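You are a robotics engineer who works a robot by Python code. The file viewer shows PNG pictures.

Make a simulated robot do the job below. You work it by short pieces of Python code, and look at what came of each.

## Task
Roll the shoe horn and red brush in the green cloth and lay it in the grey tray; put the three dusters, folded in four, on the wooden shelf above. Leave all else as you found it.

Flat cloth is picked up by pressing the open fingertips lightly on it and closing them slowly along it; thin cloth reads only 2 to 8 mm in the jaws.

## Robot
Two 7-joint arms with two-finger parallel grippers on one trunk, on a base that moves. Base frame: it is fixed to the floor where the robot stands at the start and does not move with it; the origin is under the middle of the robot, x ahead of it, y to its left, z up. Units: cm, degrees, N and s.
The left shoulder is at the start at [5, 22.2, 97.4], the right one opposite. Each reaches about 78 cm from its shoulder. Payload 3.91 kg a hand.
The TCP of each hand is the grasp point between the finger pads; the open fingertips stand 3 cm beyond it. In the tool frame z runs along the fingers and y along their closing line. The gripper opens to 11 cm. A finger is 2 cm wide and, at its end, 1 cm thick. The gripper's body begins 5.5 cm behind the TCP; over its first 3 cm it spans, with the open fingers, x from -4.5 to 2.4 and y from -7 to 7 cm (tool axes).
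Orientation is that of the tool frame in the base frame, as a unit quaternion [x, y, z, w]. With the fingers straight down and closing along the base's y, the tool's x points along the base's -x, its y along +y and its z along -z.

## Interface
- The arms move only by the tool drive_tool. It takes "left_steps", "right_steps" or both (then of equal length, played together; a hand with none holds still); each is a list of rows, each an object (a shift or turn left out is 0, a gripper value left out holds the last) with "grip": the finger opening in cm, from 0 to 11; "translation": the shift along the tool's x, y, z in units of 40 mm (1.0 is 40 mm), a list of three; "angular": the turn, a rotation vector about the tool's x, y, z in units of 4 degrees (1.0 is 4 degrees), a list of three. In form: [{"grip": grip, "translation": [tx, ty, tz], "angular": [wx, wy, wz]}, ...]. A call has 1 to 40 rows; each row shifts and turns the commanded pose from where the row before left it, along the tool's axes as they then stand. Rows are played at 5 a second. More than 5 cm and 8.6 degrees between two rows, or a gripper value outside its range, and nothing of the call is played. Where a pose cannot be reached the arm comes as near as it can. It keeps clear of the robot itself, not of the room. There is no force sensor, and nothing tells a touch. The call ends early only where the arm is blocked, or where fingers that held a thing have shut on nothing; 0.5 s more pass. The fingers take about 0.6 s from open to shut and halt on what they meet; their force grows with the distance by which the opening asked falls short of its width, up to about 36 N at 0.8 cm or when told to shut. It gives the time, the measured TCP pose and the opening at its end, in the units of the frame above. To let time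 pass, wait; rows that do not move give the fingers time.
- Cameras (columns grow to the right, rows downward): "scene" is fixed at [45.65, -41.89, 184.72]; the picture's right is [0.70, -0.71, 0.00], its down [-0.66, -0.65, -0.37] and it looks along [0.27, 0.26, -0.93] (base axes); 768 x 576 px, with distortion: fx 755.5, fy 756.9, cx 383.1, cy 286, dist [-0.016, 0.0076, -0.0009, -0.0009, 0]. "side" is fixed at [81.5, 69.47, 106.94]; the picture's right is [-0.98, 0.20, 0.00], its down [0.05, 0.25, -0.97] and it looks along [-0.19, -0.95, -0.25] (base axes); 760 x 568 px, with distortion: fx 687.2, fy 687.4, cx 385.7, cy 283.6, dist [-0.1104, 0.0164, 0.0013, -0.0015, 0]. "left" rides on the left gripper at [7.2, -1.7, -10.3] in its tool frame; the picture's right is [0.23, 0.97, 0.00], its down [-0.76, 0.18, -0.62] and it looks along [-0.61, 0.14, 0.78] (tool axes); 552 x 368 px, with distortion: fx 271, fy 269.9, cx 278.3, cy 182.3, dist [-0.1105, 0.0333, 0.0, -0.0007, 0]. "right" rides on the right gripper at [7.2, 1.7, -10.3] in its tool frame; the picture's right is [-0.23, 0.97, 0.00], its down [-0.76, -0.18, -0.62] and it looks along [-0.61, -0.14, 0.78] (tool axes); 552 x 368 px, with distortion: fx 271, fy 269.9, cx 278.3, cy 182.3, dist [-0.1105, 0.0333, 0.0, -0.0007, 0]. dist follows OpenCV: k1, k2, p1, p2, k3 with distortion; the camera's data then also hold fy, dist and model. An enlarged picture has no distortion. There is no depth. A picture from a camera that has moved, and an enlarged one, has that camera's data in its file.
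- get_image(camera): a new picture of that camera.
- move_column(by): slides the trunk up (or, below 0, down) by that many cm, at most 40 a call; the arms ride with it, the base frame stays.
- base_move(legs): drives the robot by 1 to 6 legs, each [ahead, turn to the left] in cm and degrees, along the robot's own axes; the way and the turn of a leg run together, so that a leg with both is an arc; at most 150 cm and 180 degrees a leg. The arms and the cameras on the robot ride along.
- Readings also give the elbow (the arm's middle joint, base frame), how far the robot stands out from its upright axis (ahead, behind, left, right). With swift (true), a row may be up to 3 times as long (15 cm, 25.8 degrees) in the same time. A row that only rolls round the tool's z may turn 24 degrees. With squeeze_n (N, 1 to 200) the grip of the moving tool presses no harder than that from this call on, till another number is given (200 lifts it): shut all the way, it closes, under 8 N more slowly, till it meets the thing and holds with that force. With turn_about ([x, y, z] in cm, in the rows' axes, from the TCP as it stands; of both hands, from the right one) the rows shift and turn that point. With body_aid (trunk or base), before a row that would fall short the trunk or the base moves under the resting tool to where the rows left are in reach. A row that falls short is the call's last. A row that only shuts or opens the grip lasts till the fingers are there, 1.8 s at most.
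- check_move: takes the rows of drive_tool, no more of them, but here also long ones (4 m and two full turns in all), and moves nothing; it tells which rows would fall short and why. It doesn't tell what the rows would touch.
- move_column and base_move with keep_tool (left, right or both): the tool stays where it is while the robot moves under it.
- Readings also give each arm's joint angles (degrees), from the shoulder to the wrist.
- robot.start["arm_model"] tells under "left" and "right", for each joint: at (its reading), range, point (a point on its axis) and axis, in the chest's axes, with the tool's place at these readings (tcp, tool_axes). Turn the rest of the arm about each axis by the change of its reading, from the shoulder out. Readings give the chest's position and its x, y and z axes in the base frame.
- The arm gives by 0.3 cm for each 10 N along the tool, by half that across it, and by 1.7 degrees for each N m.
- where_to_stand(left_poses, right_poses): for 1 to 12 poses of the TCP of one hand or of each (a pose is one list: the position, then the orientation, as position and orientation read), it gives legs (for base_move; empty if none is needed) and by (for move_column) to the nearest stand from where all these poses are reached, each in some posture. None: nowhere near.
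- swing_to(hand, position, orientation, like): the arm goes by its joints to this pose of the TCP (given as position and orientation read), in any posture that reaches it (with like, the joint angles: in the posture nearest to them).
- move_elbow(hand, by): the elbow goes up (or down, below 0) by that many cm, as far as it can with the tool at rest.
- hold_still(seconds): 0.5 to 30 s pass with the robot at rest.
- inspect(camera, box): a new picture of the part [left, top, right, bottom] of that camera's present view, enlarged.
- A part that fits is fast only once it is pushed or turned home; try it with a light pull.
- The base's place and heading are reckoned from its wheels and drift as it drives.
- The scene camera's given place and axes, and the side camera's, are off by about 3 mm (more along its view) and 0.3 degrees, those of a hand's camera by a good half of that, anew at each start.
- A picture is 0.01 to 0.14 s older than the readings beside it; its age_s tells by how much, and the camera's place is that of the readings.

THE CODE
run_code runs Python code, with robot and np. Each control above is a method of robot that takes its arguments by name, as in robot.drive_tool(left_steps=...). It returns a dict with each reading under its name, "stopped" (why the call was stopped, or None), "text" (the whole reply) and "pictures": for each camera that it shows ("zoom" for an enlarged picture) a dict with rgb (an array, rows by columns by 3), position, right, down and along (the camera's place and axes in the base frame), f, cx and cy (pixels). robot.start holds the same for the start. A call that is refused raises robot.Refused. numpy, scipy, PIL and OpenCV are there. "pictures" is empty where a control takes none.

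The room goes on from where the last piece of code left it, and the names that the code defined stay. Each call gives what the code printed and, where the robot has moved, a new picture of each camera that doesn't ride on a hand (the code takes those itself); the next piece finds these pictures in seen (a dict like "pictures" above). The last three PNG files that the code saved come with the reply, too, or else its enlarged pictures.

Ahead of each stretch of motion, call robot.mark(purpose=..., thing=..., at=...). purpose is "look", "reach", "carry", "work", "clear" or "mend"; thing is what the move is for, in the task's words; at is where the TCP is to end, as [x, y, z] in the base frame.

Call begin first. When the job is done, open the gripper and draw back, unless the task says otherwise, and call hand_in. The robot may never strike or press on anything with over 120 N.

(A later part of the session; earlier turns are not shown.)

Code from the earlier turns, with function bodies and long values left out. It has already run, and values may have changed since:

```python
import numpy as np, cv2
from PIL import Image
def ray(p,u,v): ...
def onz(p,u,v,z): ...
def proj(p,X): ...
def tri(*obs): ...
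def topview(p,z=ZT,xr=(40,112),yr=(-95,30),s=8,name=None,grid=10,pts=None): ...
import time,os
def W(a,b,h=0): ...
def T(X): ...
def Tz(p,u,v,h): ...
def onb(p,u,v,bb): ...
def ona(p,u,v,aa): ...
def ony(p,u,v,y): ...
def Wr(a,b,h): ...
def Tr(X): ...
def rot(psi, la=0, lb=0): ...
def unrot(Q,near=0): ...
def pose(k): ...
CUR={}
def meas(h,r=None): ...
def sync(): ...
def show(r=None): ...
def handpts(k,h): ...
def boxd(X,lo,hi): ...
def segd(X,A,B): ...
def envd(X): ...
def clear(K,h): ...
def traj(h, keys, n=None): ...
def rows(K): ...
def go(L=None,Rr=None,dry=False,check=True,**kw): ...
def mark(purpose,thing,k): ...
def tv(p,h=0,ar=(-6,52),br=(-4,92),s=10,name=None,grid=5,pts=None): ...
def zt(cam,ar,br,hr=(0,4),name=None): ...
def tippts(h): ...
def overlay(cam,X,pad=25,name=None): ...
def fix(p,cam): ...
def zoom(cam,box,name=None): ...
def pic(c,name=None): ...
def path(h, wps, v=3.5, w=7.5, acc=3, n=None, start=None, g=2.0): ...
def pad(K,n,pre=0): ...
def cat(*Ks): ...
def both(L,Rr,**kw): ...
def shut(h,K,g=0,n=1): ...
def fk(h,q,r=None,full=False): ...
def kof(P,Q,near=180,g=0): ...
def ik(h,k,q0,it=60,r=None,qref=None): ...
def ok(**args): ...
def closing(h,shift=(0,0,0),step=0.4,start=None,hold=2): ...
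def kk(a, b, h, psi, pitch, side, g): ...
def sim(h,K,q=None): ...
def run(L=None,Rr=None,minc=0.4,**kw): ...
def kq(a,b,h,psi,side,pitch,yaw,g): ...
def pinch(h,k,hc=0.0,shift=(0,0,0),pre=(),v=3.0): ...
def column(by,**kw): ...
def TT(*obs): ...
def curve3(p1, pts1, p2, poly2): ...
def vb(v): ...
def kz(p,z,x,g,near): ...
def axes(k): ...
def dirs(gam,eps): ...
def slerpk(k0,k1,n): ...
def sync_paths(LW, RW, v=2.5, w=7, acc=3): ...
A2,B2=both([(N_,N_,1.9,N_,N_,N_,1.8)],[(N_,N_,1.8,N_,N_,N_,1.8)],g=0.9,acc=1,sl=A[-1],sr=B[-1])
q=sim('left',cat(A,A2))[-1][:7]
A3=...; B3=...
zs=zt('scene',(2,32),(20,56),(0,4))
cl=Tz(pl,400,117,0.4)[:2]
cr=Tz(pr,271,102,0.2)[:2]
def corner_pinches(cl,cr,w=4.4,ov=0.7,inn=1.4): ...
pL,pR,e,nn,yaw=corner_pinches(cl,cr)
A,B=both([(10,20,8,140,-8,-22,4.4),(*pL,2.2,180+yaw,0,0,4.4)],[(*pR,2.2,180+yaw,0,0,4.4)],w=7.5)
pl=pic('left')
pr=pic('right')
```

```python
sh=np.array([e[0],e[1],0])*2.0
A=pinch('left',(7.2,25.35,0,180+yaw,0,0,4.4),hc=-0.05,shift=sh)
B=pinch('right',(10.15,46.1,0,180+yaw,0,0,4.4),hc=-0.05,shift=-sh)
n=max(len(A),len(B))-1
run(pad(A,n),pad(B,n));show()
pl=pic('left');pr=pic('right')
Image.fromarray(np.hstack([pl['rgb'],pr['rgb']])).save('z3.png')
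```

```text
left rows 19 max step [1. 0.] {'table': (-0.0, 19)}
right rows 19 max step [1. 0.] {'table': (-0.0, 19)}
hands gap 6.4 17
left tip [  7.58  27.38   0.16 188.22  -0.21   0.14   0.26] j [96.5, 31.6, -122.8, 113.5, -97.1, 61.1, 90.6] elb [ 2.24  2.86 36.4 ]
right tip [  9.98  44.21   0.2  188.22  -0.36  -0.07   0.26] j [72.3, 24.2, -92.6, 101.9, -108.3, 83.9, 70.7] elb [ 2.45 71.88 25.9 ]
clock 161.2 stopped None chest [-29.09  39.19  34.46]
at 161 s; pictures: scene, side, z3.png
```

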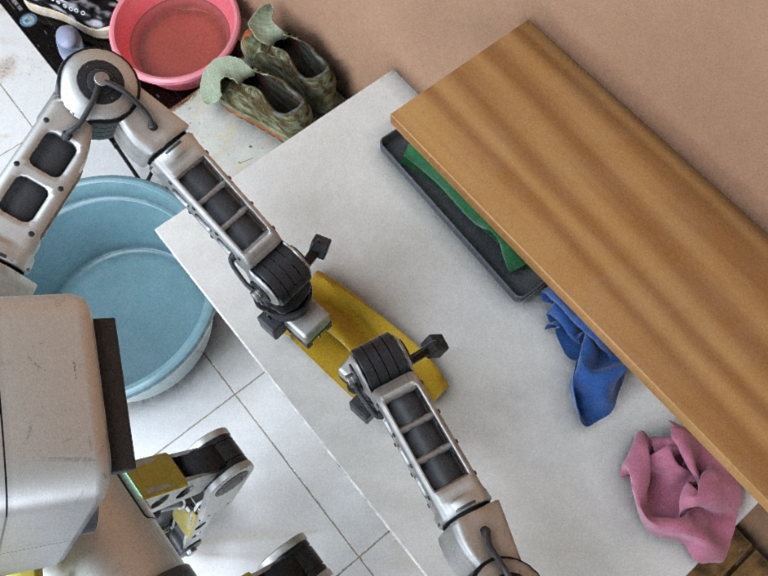

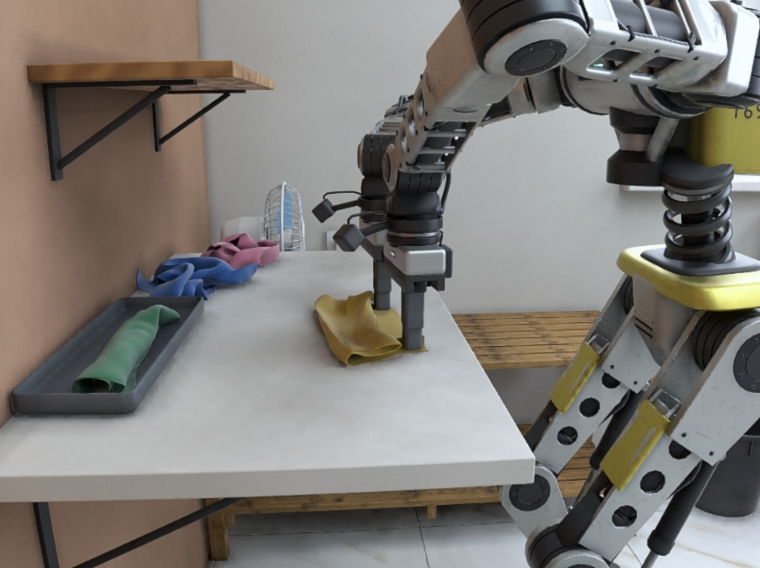

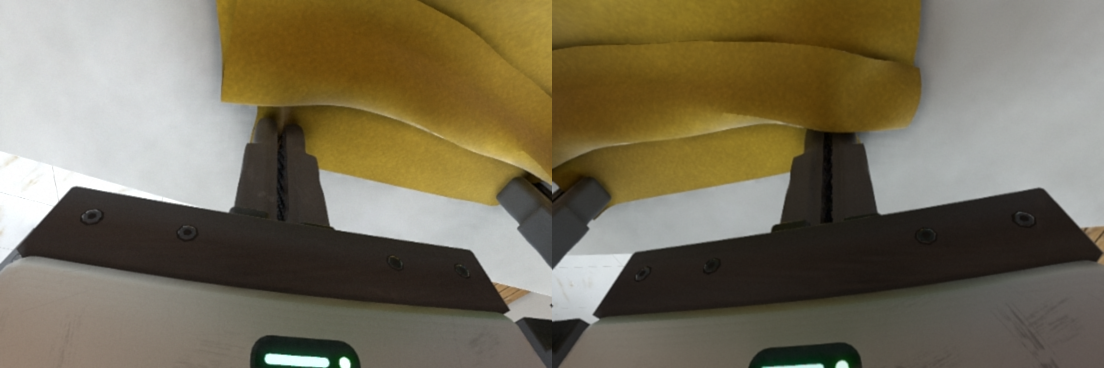

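```python
A,B=sync_paths([(9,27.7,5,186,0,-3,0),(11,28.3,17,182,0,-8,0),(10,28.5,29.5,180,0,-10,0)],[(10.8,44.6,5,186,0,3,0),(11.5,45.3,17,182,0,8,0),(10,45.5,29.5,180,0,10,0)],v=2.6)
mark('mend','yellow duster: let it hang open',B[-1])
run(A,B);show();time.sleep(1)
zd=zt('side',(2,20),(24,52),(0,32),'z1.png');
zs=zt('scene',(2,20),(22,54),(2,32),'z2.png');
Image.fromarray(np.hstack([pic('left')['rgb'],pic('right')['rgb']])).save('z3.png')
```

```text
left rows 15 max step [2.5 1.6] {'table': (-0.0, 0)}
right rows 15 max step [2.5 1.6] {'table': (-0.0, 0), 'shelf': (5.6, 9)}
hands gap 6.4 0
left tip [ 10.06  28.52  29.55 180.06   0.11 -10.12   0.26] j [123.4, 39.7, -99.1, 105.2, -57.7, 86.5, 65.0] elb [-3.58 -0.5  47.5 ]
right tip [  9.97  45.57  29.61 180.29  -0.12   9.55   0.26] j [101.8, 30.1, -71.7, 102.3, -71.9, 101.5, 76.9] elb [ 1.88 74.77 40.5 ]
clock 164.6 stopped None chest [-29.05  39.18  34.42]
at 167 s; pictures: scene, side, z1.png, z2.png, z3.png
```

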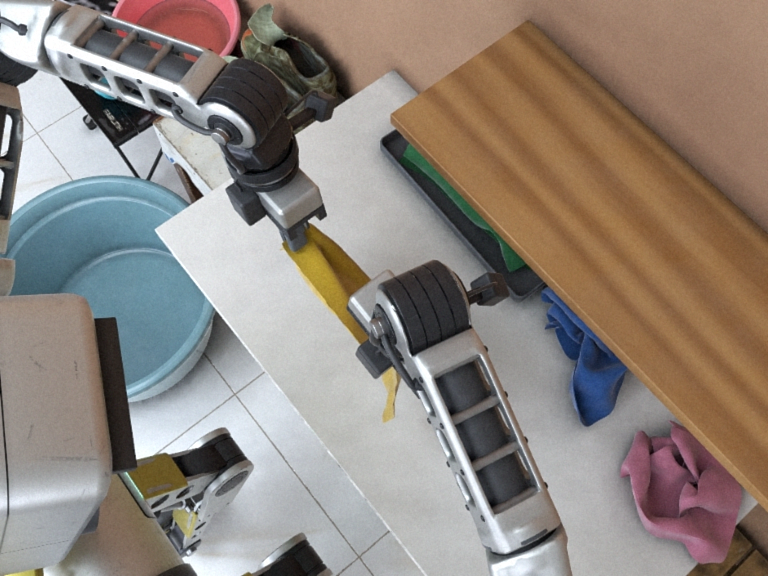

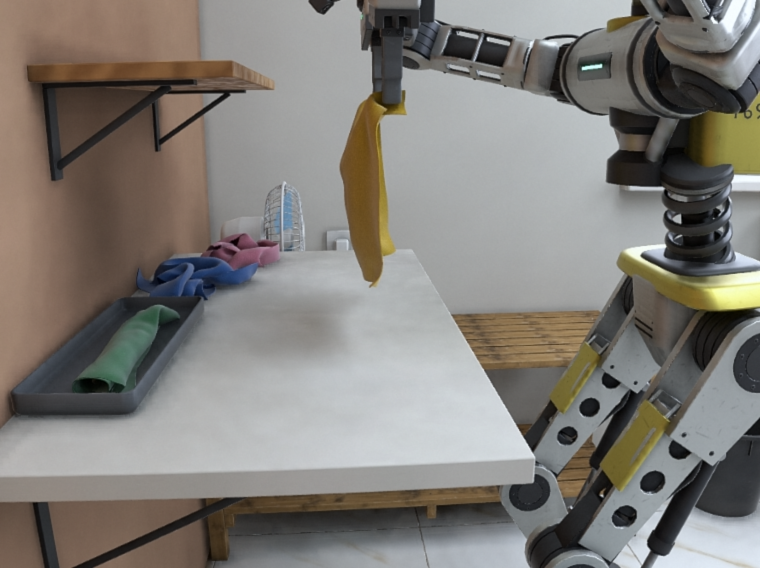

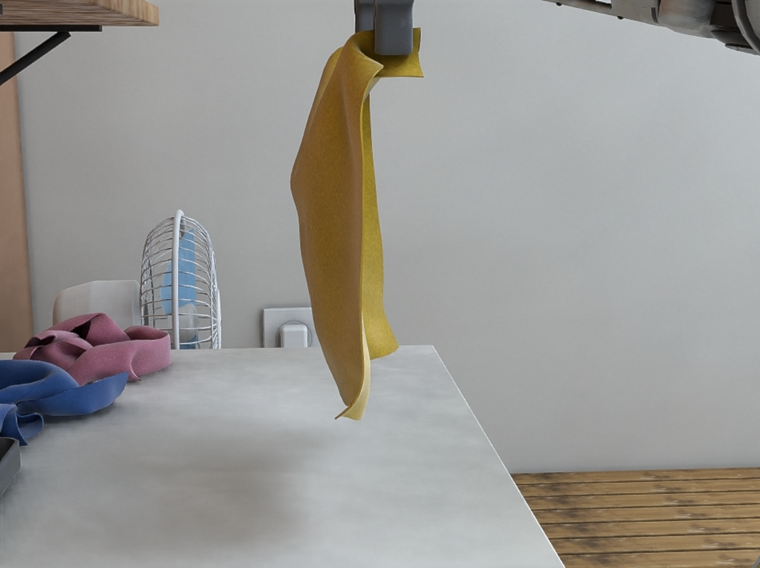

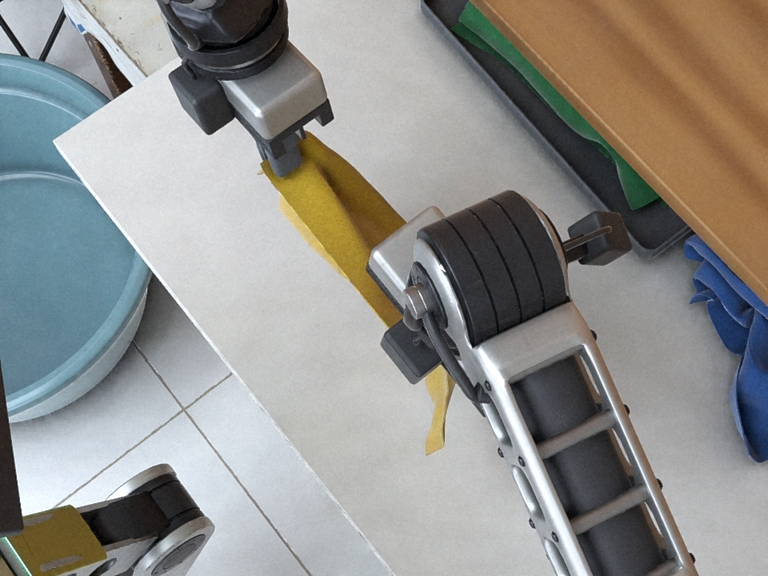

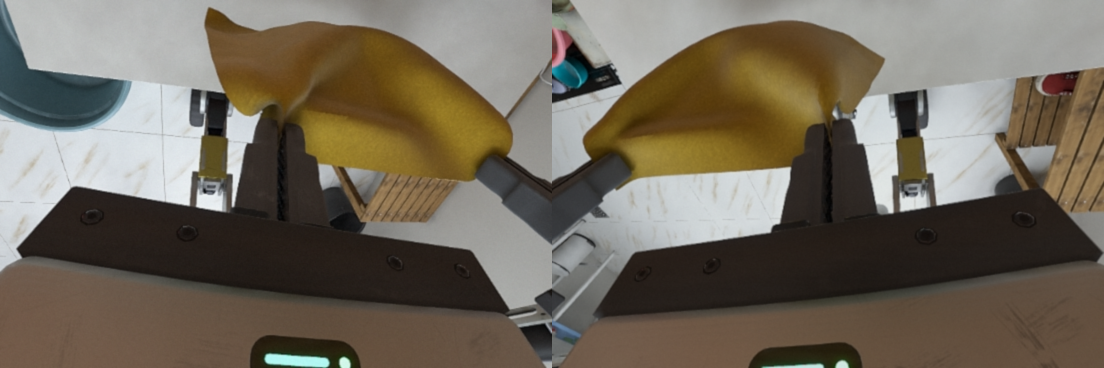

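```python
seq=[(4.5,25.5,0),(3,23,0),(8.5,20,-2),(14.5,16.2,-7),(20,12,-13),(24.5,8.5,-18)]
A,B=sync_paths([(a,28.5,h,180,p,-8,0) for a,h,p in seq],[(a,45.5,h,180,p,8,0) for a,h,p in seq],v=2.0)
mark('work','yellow duster: lay it out flat',B[-1])
run(A,B);show()
zd=zt('side',(2,30),(24,52),(0,12),'z1.png');
zs=zt('scene',(0,30),(20,56),(0,6));tv(zs,0.3,(0,30),(20,56),24,'z2.png',grid=2)
pl=pic('left');pr=pic('right')
Image.fromarray(np.hstack([pl['rgb'],pr['rgb']])).save('z3.png')
```

```text
left rows 21 max step [2.4 1.8] {'shelf': (3.4, 15)}
right rows 21 max step [2.4 1.8] {'shelf': (3.4, 15)}
hands gap 8.7 21
left tip [ 24.6   28.57   8.59 179.64 -17.85  -8.26   0.26] j [101.5, 31.0, -115.8, 93.5, -94.3, 54.2, 64.9] elb [ 2.09  3.29 38.9 ]
right tip [ 24.62  45.61   8.68 179.99 -18.01   7.82   0.26] j [81.8, 27.1, -88.3, 90.3, -110.2, 73.0, 65.1] elb [ 3.02 73.33 30.7 ]
clock 172.0 stopped None chest [-29.04  39.19  34.52]
at 172 s; pictures: scene, side, z1.png, z2.png, z3.png
```

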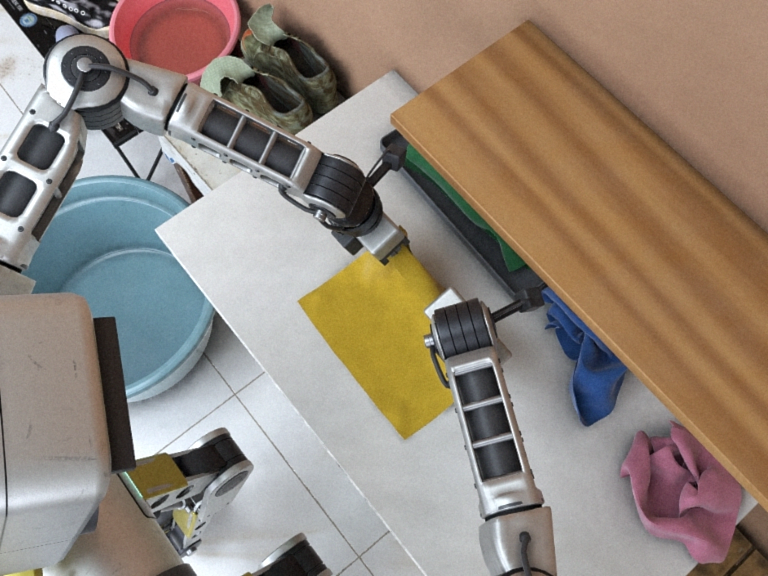

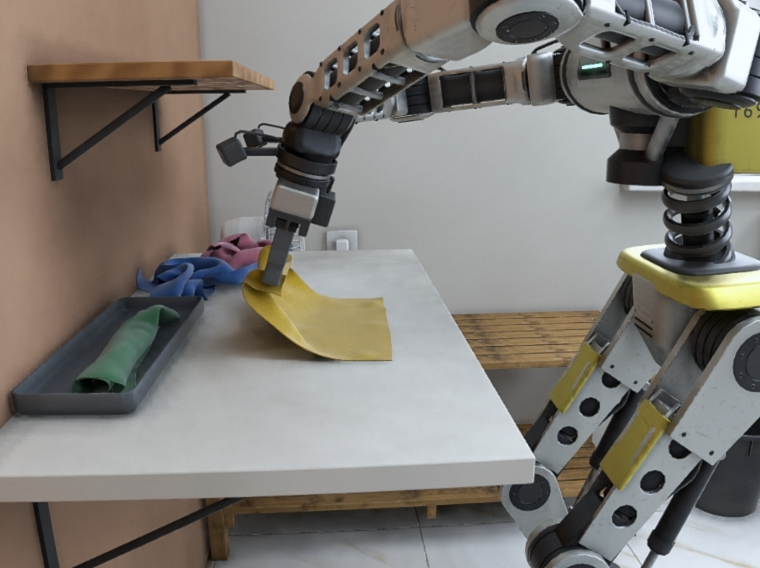

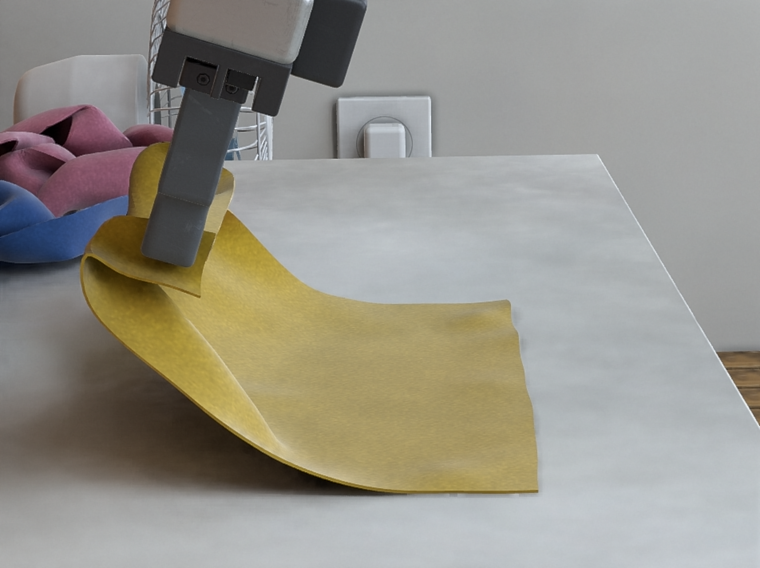

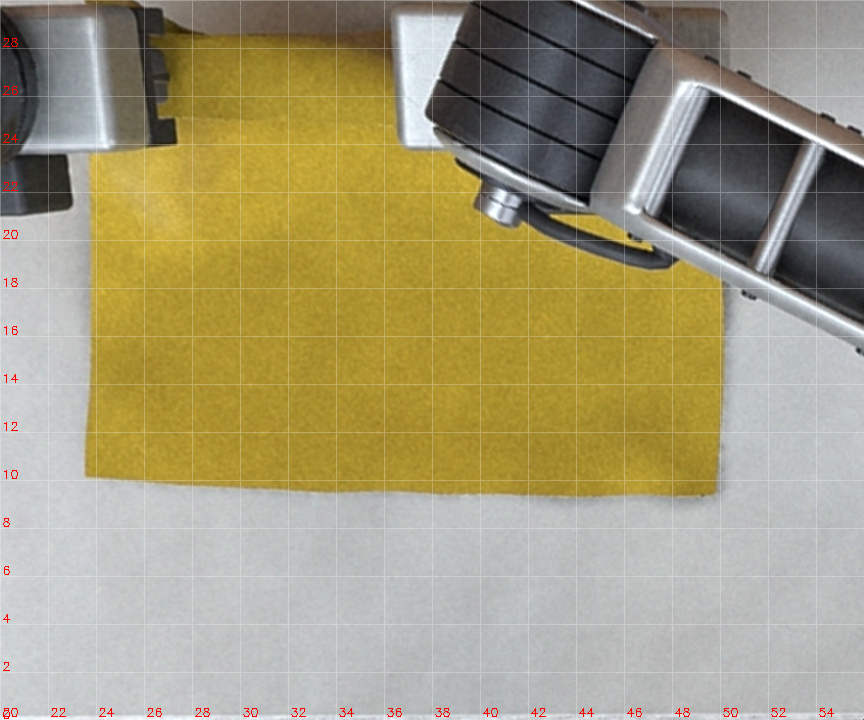

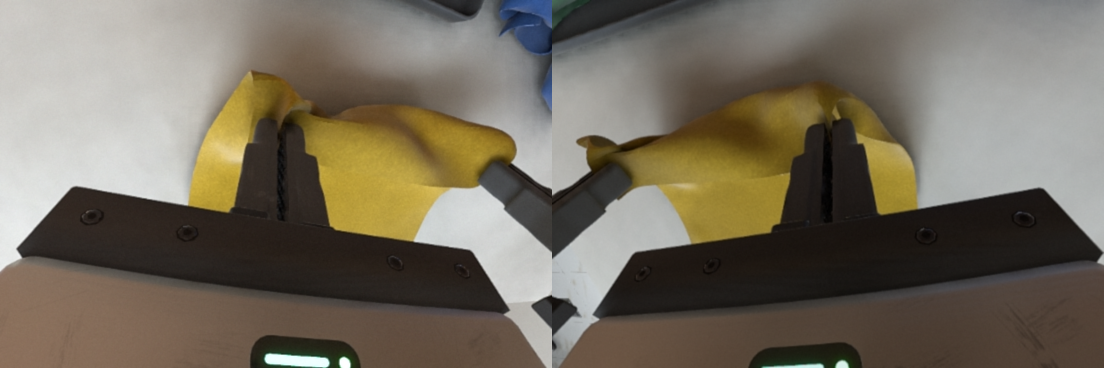

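```python
seq=[(21.5,5.8,-13),(16.5,3.6,-7),(12.6,1.8,-2),(11.5,0.35,0)]
A,B=sync_paths([(a,28.45,h,178.5,p,-8*h/8.5,0) for a,h,p in seq],[(a-0.5,45.4,h,178.5,p,8*h/8.5,0) for a,h,p in seq],v=1.6,w=5)
mark('work','yellow duster: fold it in half',B[-1])
run(A,B);show()
zd=zt('side',(4,28),(24,52),(0,6),'z1.png');
zs=zt('scene',(2,30),(20,56),(0,4));tv(zs,0.5,(2,30),(20,56),24,'z2.png',grid=2)
pl=pic('left');pr=pic('right')
Image.fromarray(np.hstack([pl['rgb'],pr['rgb']])).save('z3.png')
```

```text
left rows 13 max step [1.6 2. ] {'table': (0.3, 13), 'shelf': (4.5, 0)}
right rows 13 max step [1.6 2. ] {'table': (0.3, 13), 'shelf': (4.5, 0)}
hands gap 6.5 13
left tip [ 11.56  28.47   0.36 178.35  -0.13  -0.45   0.26] j [96.2, 28.3, -121.4, 104.2, -91.6, 60.6, 73.4] elb [ 3.03  4.49 36.3 ]
right tip [ 11.13  45.44   0.46 178.59  -0.45   0.13   0.26] j [75.2, 25.9, -95.0, 101.1, -105.8, 81.2, 78.2] elb [ 2.54 72.68 27.2 ]
clock 174.9 stopped None chest [-29.05  39.18  34.43]
at 175 s; pictures: scene, side, z1.png, z2.png, z3.png
```

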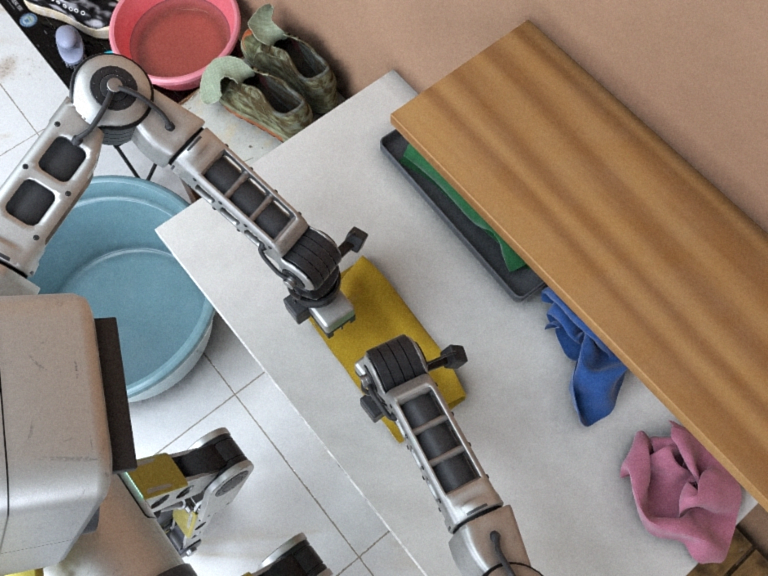

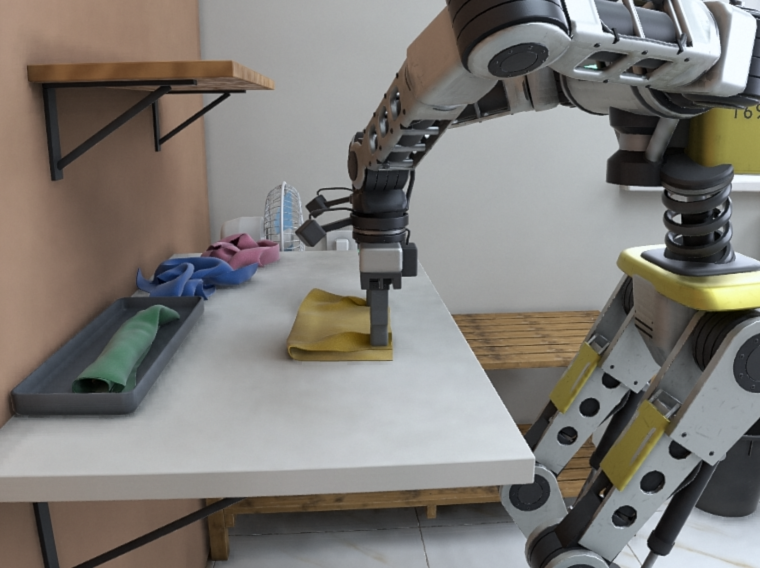

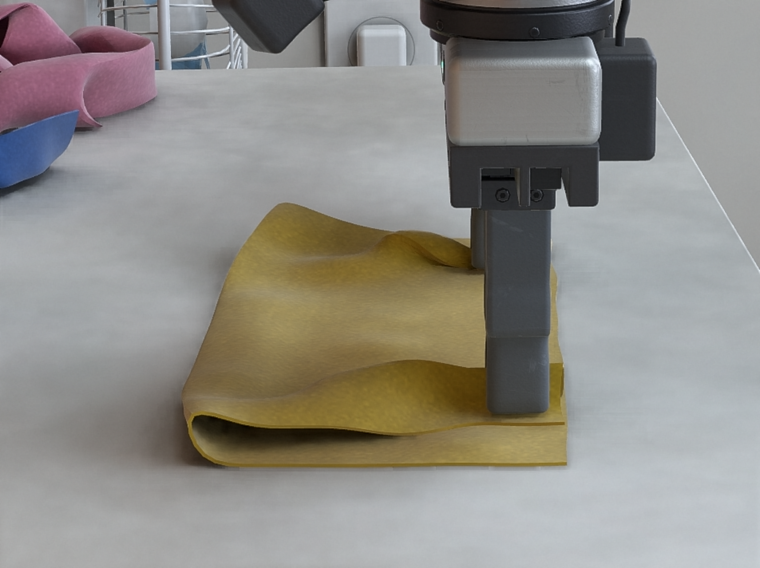

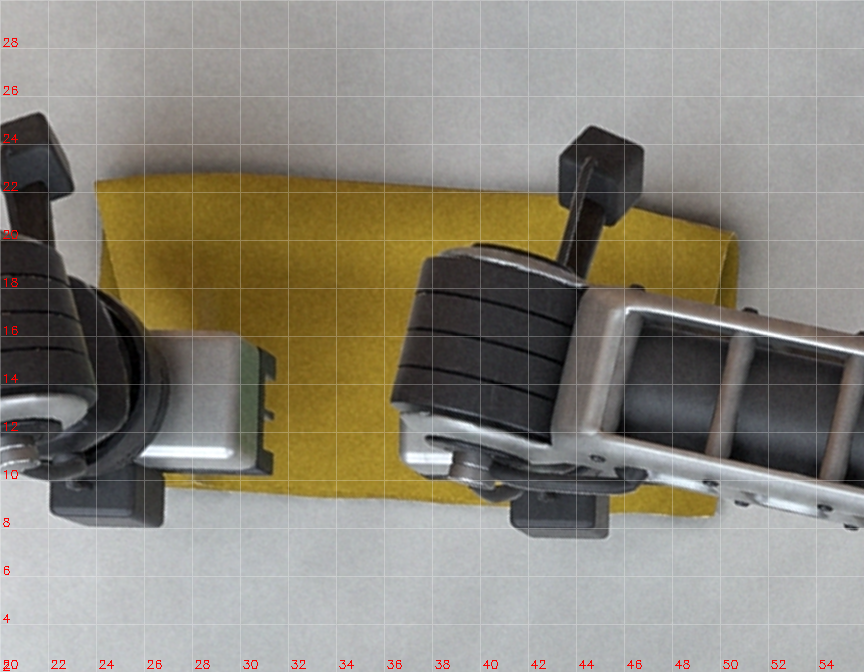

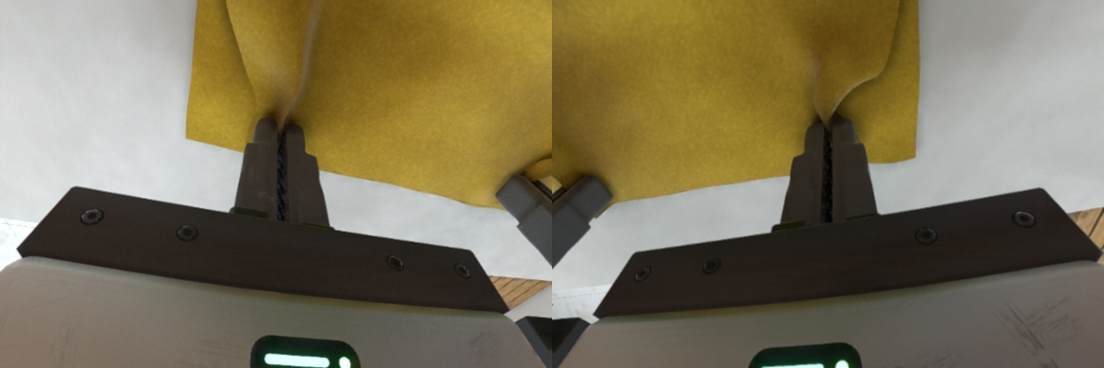

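```python
def unpinch(h,shift,w=3.8,hc=0.3,start=None,n=5):
    k=(CUR[h] if start is None else start).copy();k[6]=0.2;e=k.copy();e[:3]+=shift;e[6]=w;e[2]=hc
    K=np.linspace(k,e,n+1);K[1:,2]=hc;K[0,6]=0;return pad(K,n+1)
A=unpinch('left',(0.04,-1.7,0));B=unpinch('right',(-0.04,1.7,0))
A2,B2=both([(11.5,26.3,3,178,0,-2,3.8,1.5),(11,16,9,160,-5,-20,4),(10,12,13,140,-8,-28,4)],[(11.2,47,3,178,0,0,3.8,1.5),(14,41,4.6,178,0,0,5.2),(15.6,37,3.6,178,0,0,5.6)],sl=A[-1],sr=B[-1],v=2.6,acc=2)
mark('reach','yellow duster: the middle of the strip',[15.6,37,0,178])
run(cat(A,A2),cat(B,B2));show()
zd=zt('side',(4,28),(24,52),(0,6),'z1.png');
zs=zt('scene',(2,30),(20,56),(0,4));pr=pic('right')
Image.fromarray(np.hstack([tv(zs,0.5,(4,28),(20,54),22,grid=2),tv(pr,0.5,(4,28),(20,54),22,grid=2)])).save('z2.png')
```

```text
left rows 18 max step [3.  7.4] {'table': (0.3, 6)}
right rows 18 max step [2.  0.2] {'table': (0.3, 6)}
hands gap 6.5 0
left tip [ 10.13  12.03  13.04 139.73  -8.27 -28.18   4.05] j [104.6, 82.2, -110.2, 115.3, -69.5, 62.5, -13.6] elb [-18.   -12.24  35.3 ]
right tip [ 15.72  37.08   3.71 178.12  -0.01  -0.23   5.46] j [78.6, 8.0, -91.3, 79.7, -100.6, 85.4, 74.0] elb [ 5.04 63.64 28.5 ]
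clock 179.0 stopped None chest [-29.05  39.19  34.44]
at 179 s; pictures: scene, side, z1.png, z2.png
```

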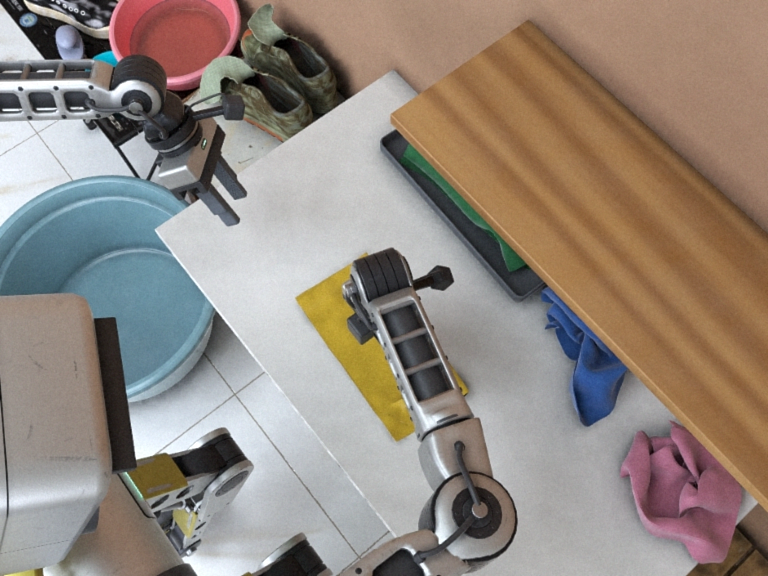

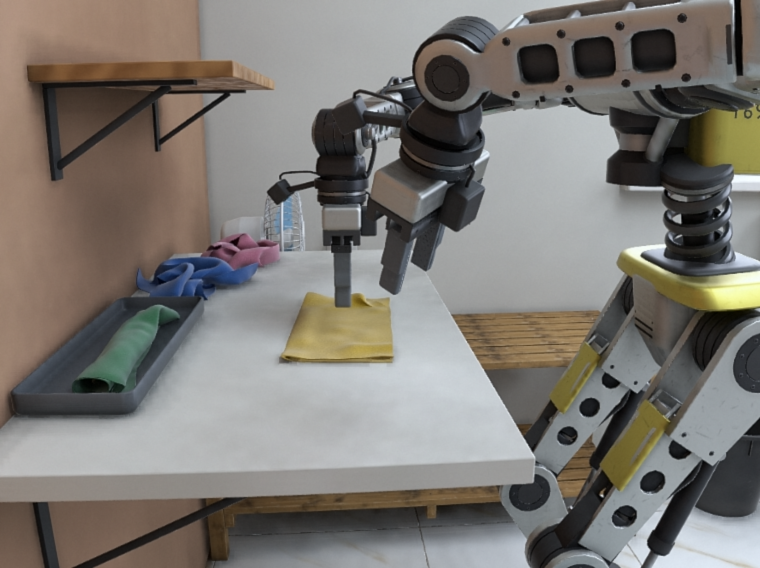

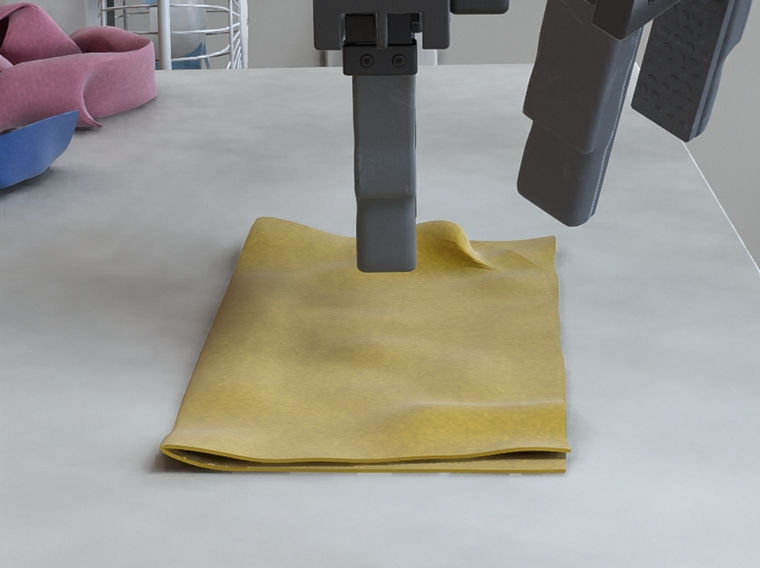

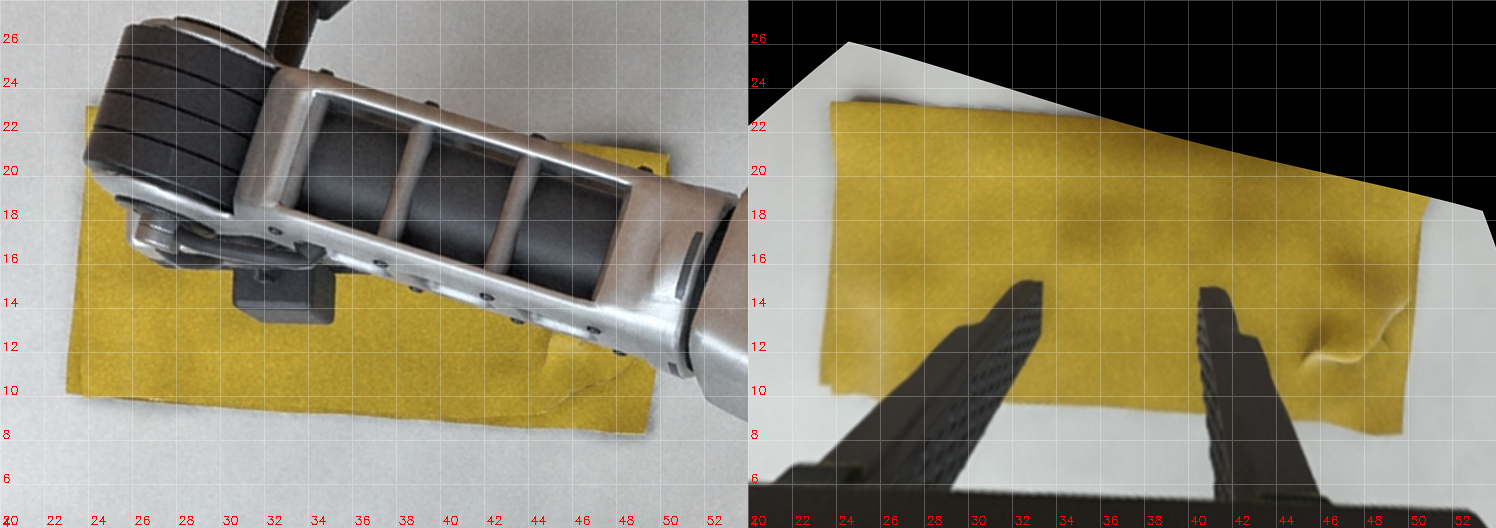

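```python
B=pinch('right',(15.8,36.9,0,175.5,0,0,5.6),hc=0.05)
mark('work','yellow duster: pinch the middle line for the second fold',B[-1])
run(None,B);show()
pr=pic('right','z3.png');zd=zt('side',(4,28),(24,52),(0,6),'z1.png');
```

```text
right rows 23 max step [1.2 1.3] {'table': (0.0, 6)}
left tip [ 10.1   12.03  12.97 139.84  -8.19 -28.15   4.05] j [104.5, 82.1, -110.2, 115.3, -69.6, 62.5, -13.5] elb [-18.   -12.24  35.3 ]
right tip [ 15.93  36.92   0.23 175.59  -0.11   0.12   0.22] j [75.3, 7.0, -93.2, 76.5, -103.3, 81.7, 75.1] elb [ 4.68 63.18 26.7 ]
clock 189.3 stopped None chest [-29.06  39.18  34.44]
at 189 s; pictures: scene, side, z3.png, z1.png
```

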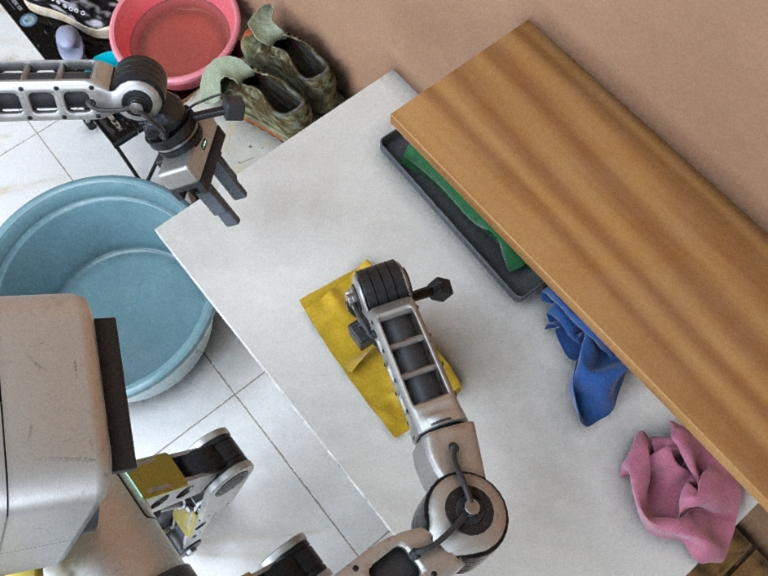

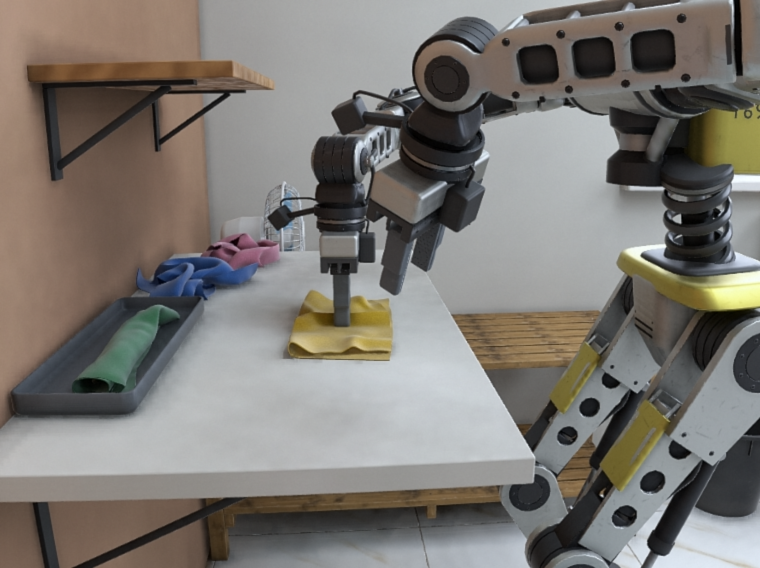

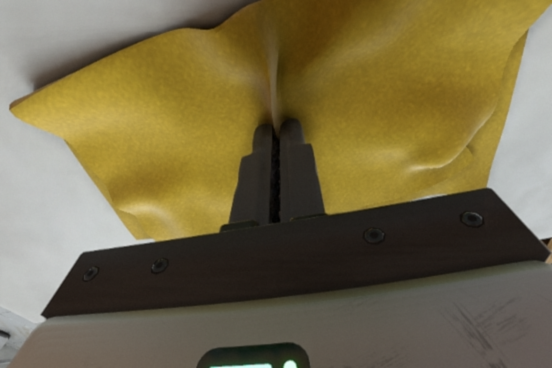

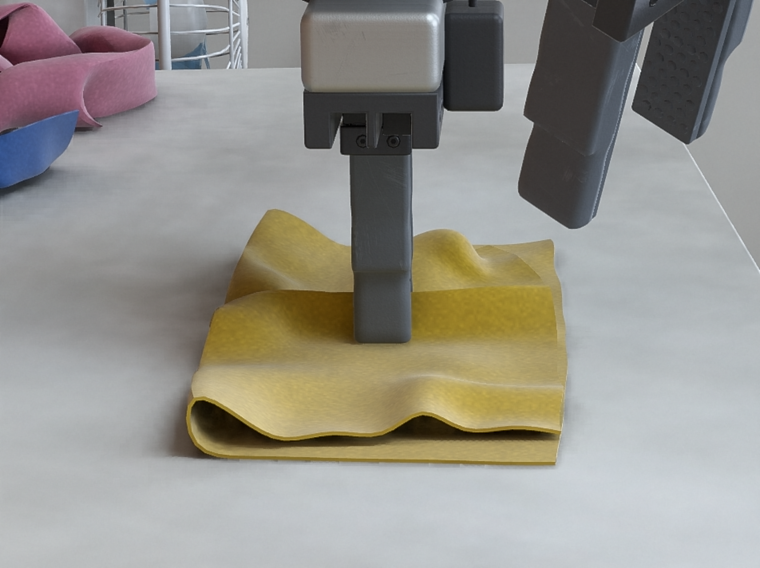

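```python
B=unpinch('right',(0,0,0),w=4.6,hc=0.1,n=7)
B2=path('right',[(15.8,37.2,3,175.5,0,0,4.6,1.5),(15,52,9,190,-12,5,4.6),(14,64,13,200,-25,8,4.6)],start=B[-1],acc=2)
A2=path('left',[(14,20,8,165,-3,-10,4.4),(16.8,26,3.2,175.5,0,0,4.4)],n=len(B2)+1)
B=cat(B,B2);A=pad(A2,len(B)+1,len(B)-len(B2));B=pad(B,len(A)-1)
mark('mend','yellow duster: take the end of the strip',[16.8,26,0,175.5])
run(A,B);show()
zd=zt('side',(4,28),(24,52),(0,6),'z1.png');
zs=zt('scene',(2,30),(20,56),(0,4));pl=pic('left','z3.png')
Image.fromarray(np.hstack([tv(zs,0.3,(4,28),(20,54),22,grid=2),tv(pl,0.3,(4,28),(18,40),22,grid=2)])).save('z2.png')
```

```text
left rows 23 max step [2.  4.4] {'table': (3.2, 23)}
right rows 23 max step [4.1 5.2] {'table': (0.0, 0)}
hands gap 15.9 12
left tip [ 16.88  26.1    3.17 175.48   0.     0.     4.36] j [97.7, 29.4, -118.4, 94.0, -84.5, 65.1, 57.3] elb [ 2.66  3.92 37.1 ]
right tip [ 14.1   64.03  13.11 199.95 -25.15   7.69   4.64] j [83.0, 72.7, -85.8, 127.7, -110.2, 68.9, 38.2] elb [-13.48  89.3   33.3 ]
clock 209.6 stopped None chest [-29.05  39.19  34.46]
at 210 s; pictures: scene, side, z1.png, z3.png, z2.png
```

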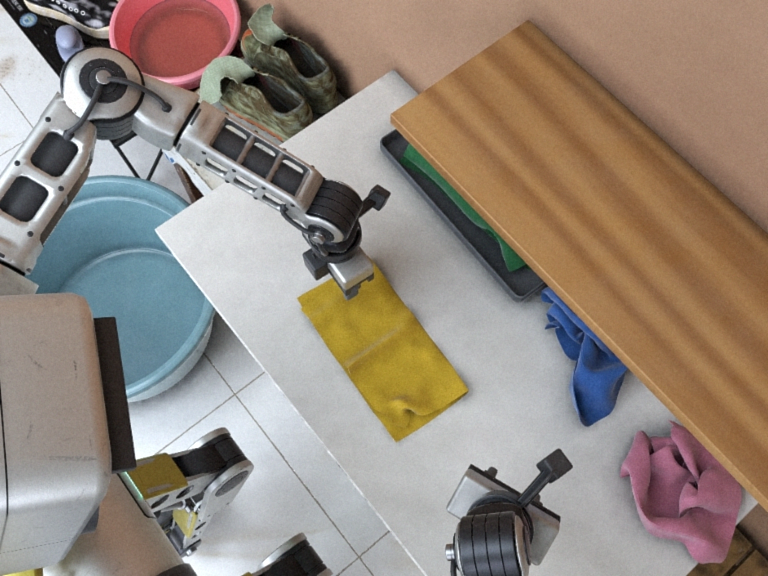

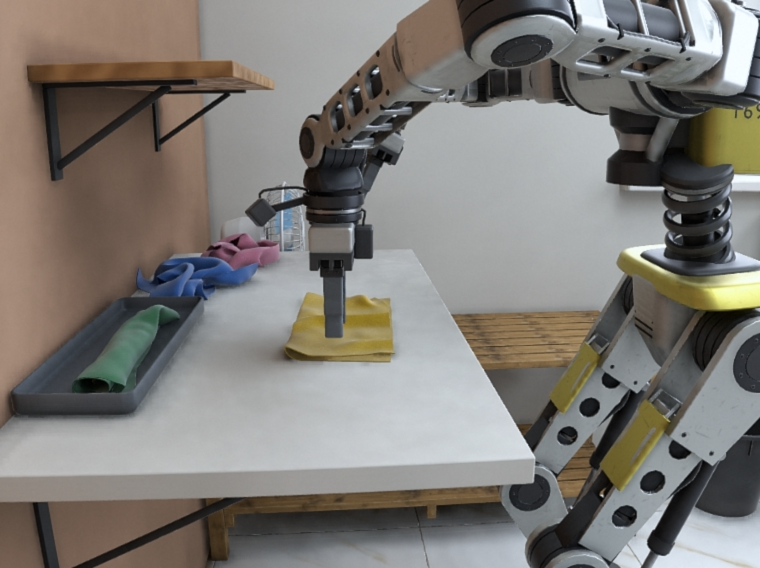

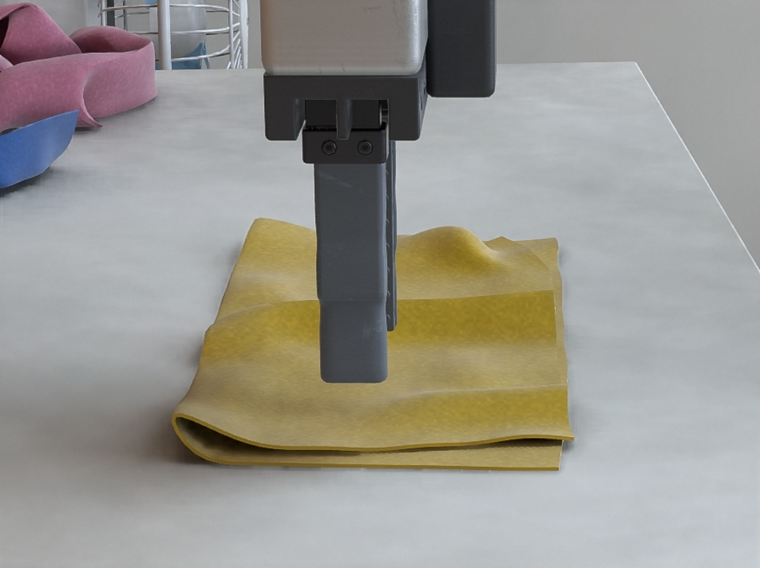

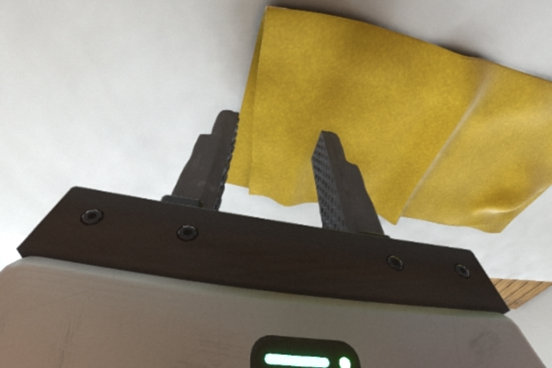

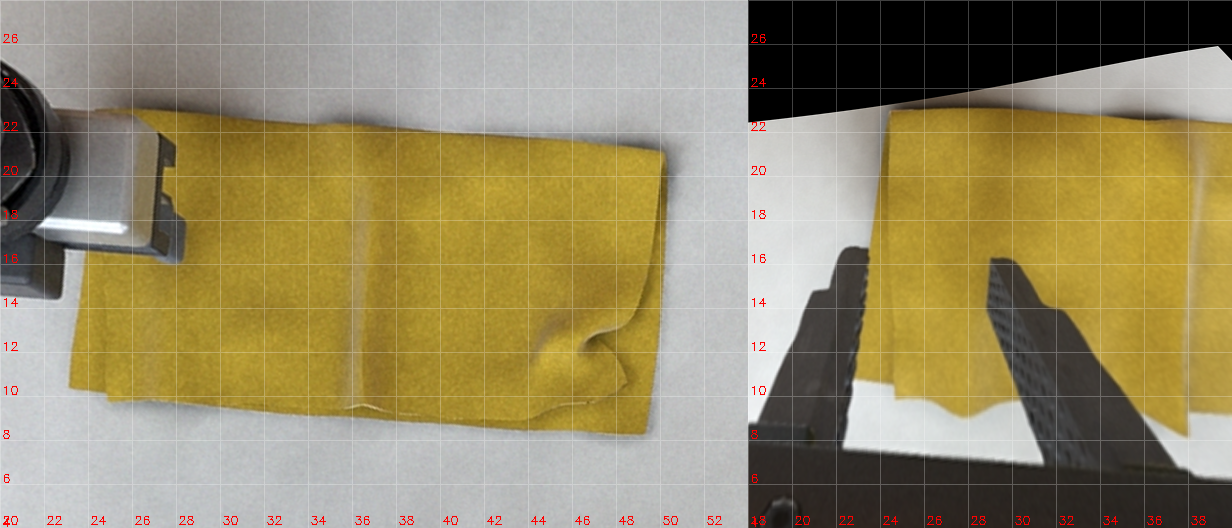

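```python
A=pinch('left',(16.4,26.45,0,175.5,0,-2.2,4.4),hc=-0.02,shift=(-0.16,2.05,0))
mark('work','yellow duster: pinch both layers at the end',A[-1])
run(A);show()
zd=zt('side',(8,25),(23,32),(0,4),'z1.png');pl=pic('left');zl=zoom('left',[170,40,390,220],'z3.png')
```

```text
left rows 20 max step [1.1 1.2] {'table': (-0.1, 12)}
left tip [ 16.44  28.53   0.2  175.36  -0.38  -2.29   0.26] j [94.3, 26.2, -119.6, 92.2, -86.0, 59.9, 59.4] elb [ 3.54  5.43 35.5 ]
right tip [ 14.08  64.03  13.14 199.95 -25.15   7.69   4.64] j [83.0, 72.6, -85.8, 127.7, -110.2, 68.9, 38.2] elb [-13.48  89.3   33.3 ]
clock 213.9 stopped None chest [-29.08  39.18  34.44]
at 214 s; pictures: scene, side, z1.png, z3.png
```

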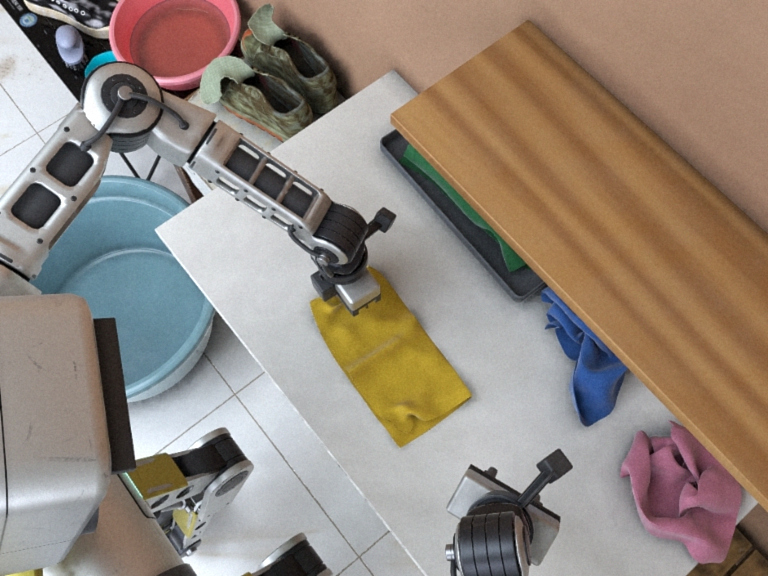

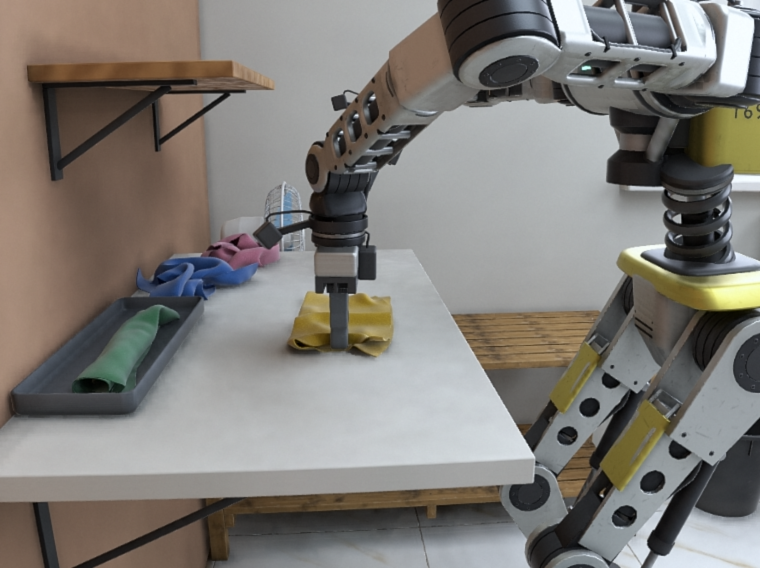

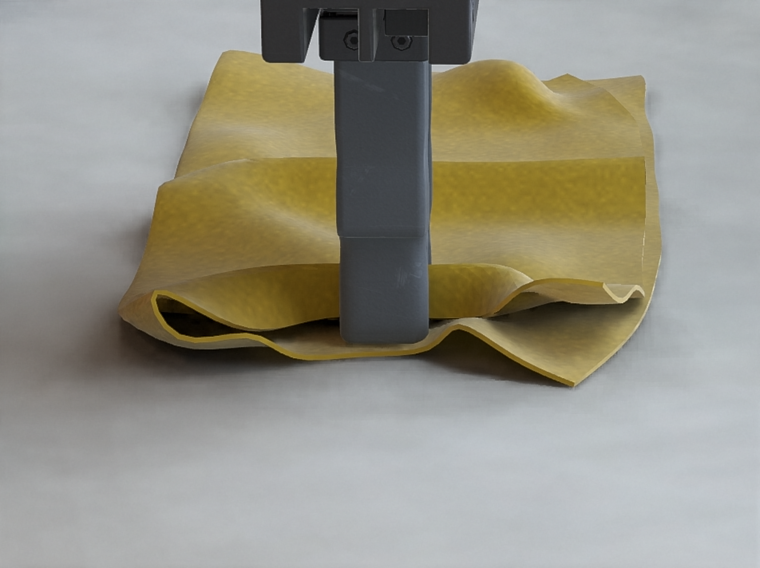

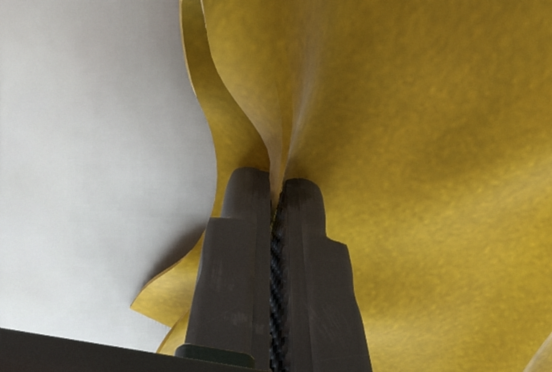

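```python
A=path('left',[(16.3,29.6,4.5,175.5,0,-2,0)],v=1.3,acc=2)
mark('carry','yellow duster: lift the strip',A[-1])
run(A);show()
zd=zt('side',(8,25),(23,32),(0,7),'z1.png');zl=zoom('left',[150,20,420,240],'z3.png')
```

```text
left rows 6 max step [1.2 0.1] {'table': (-0.1, 0)}
left tip [ 16.35  29.73   4.44 175.36  -0.15  -2.4    0.26] j [98.4, 26.2, -116.7, 94.3, -82.6, 64.5, 60.2] elb [ 3.35  5.56 37.6 ]
right tip [ 14.11  64.03  13.13 199.95 -25.15   7.69   4.64] j [83.0, 72.6, -85.7, 127.7, -110.2, 68.9, 38.2] elb [-13.48  89.3   33.3 ]
clock 215.4 stopped None chest [-29.05  39.19  34.44]
at 216 s; pictures: scene, side, z1.png, z3.png
```

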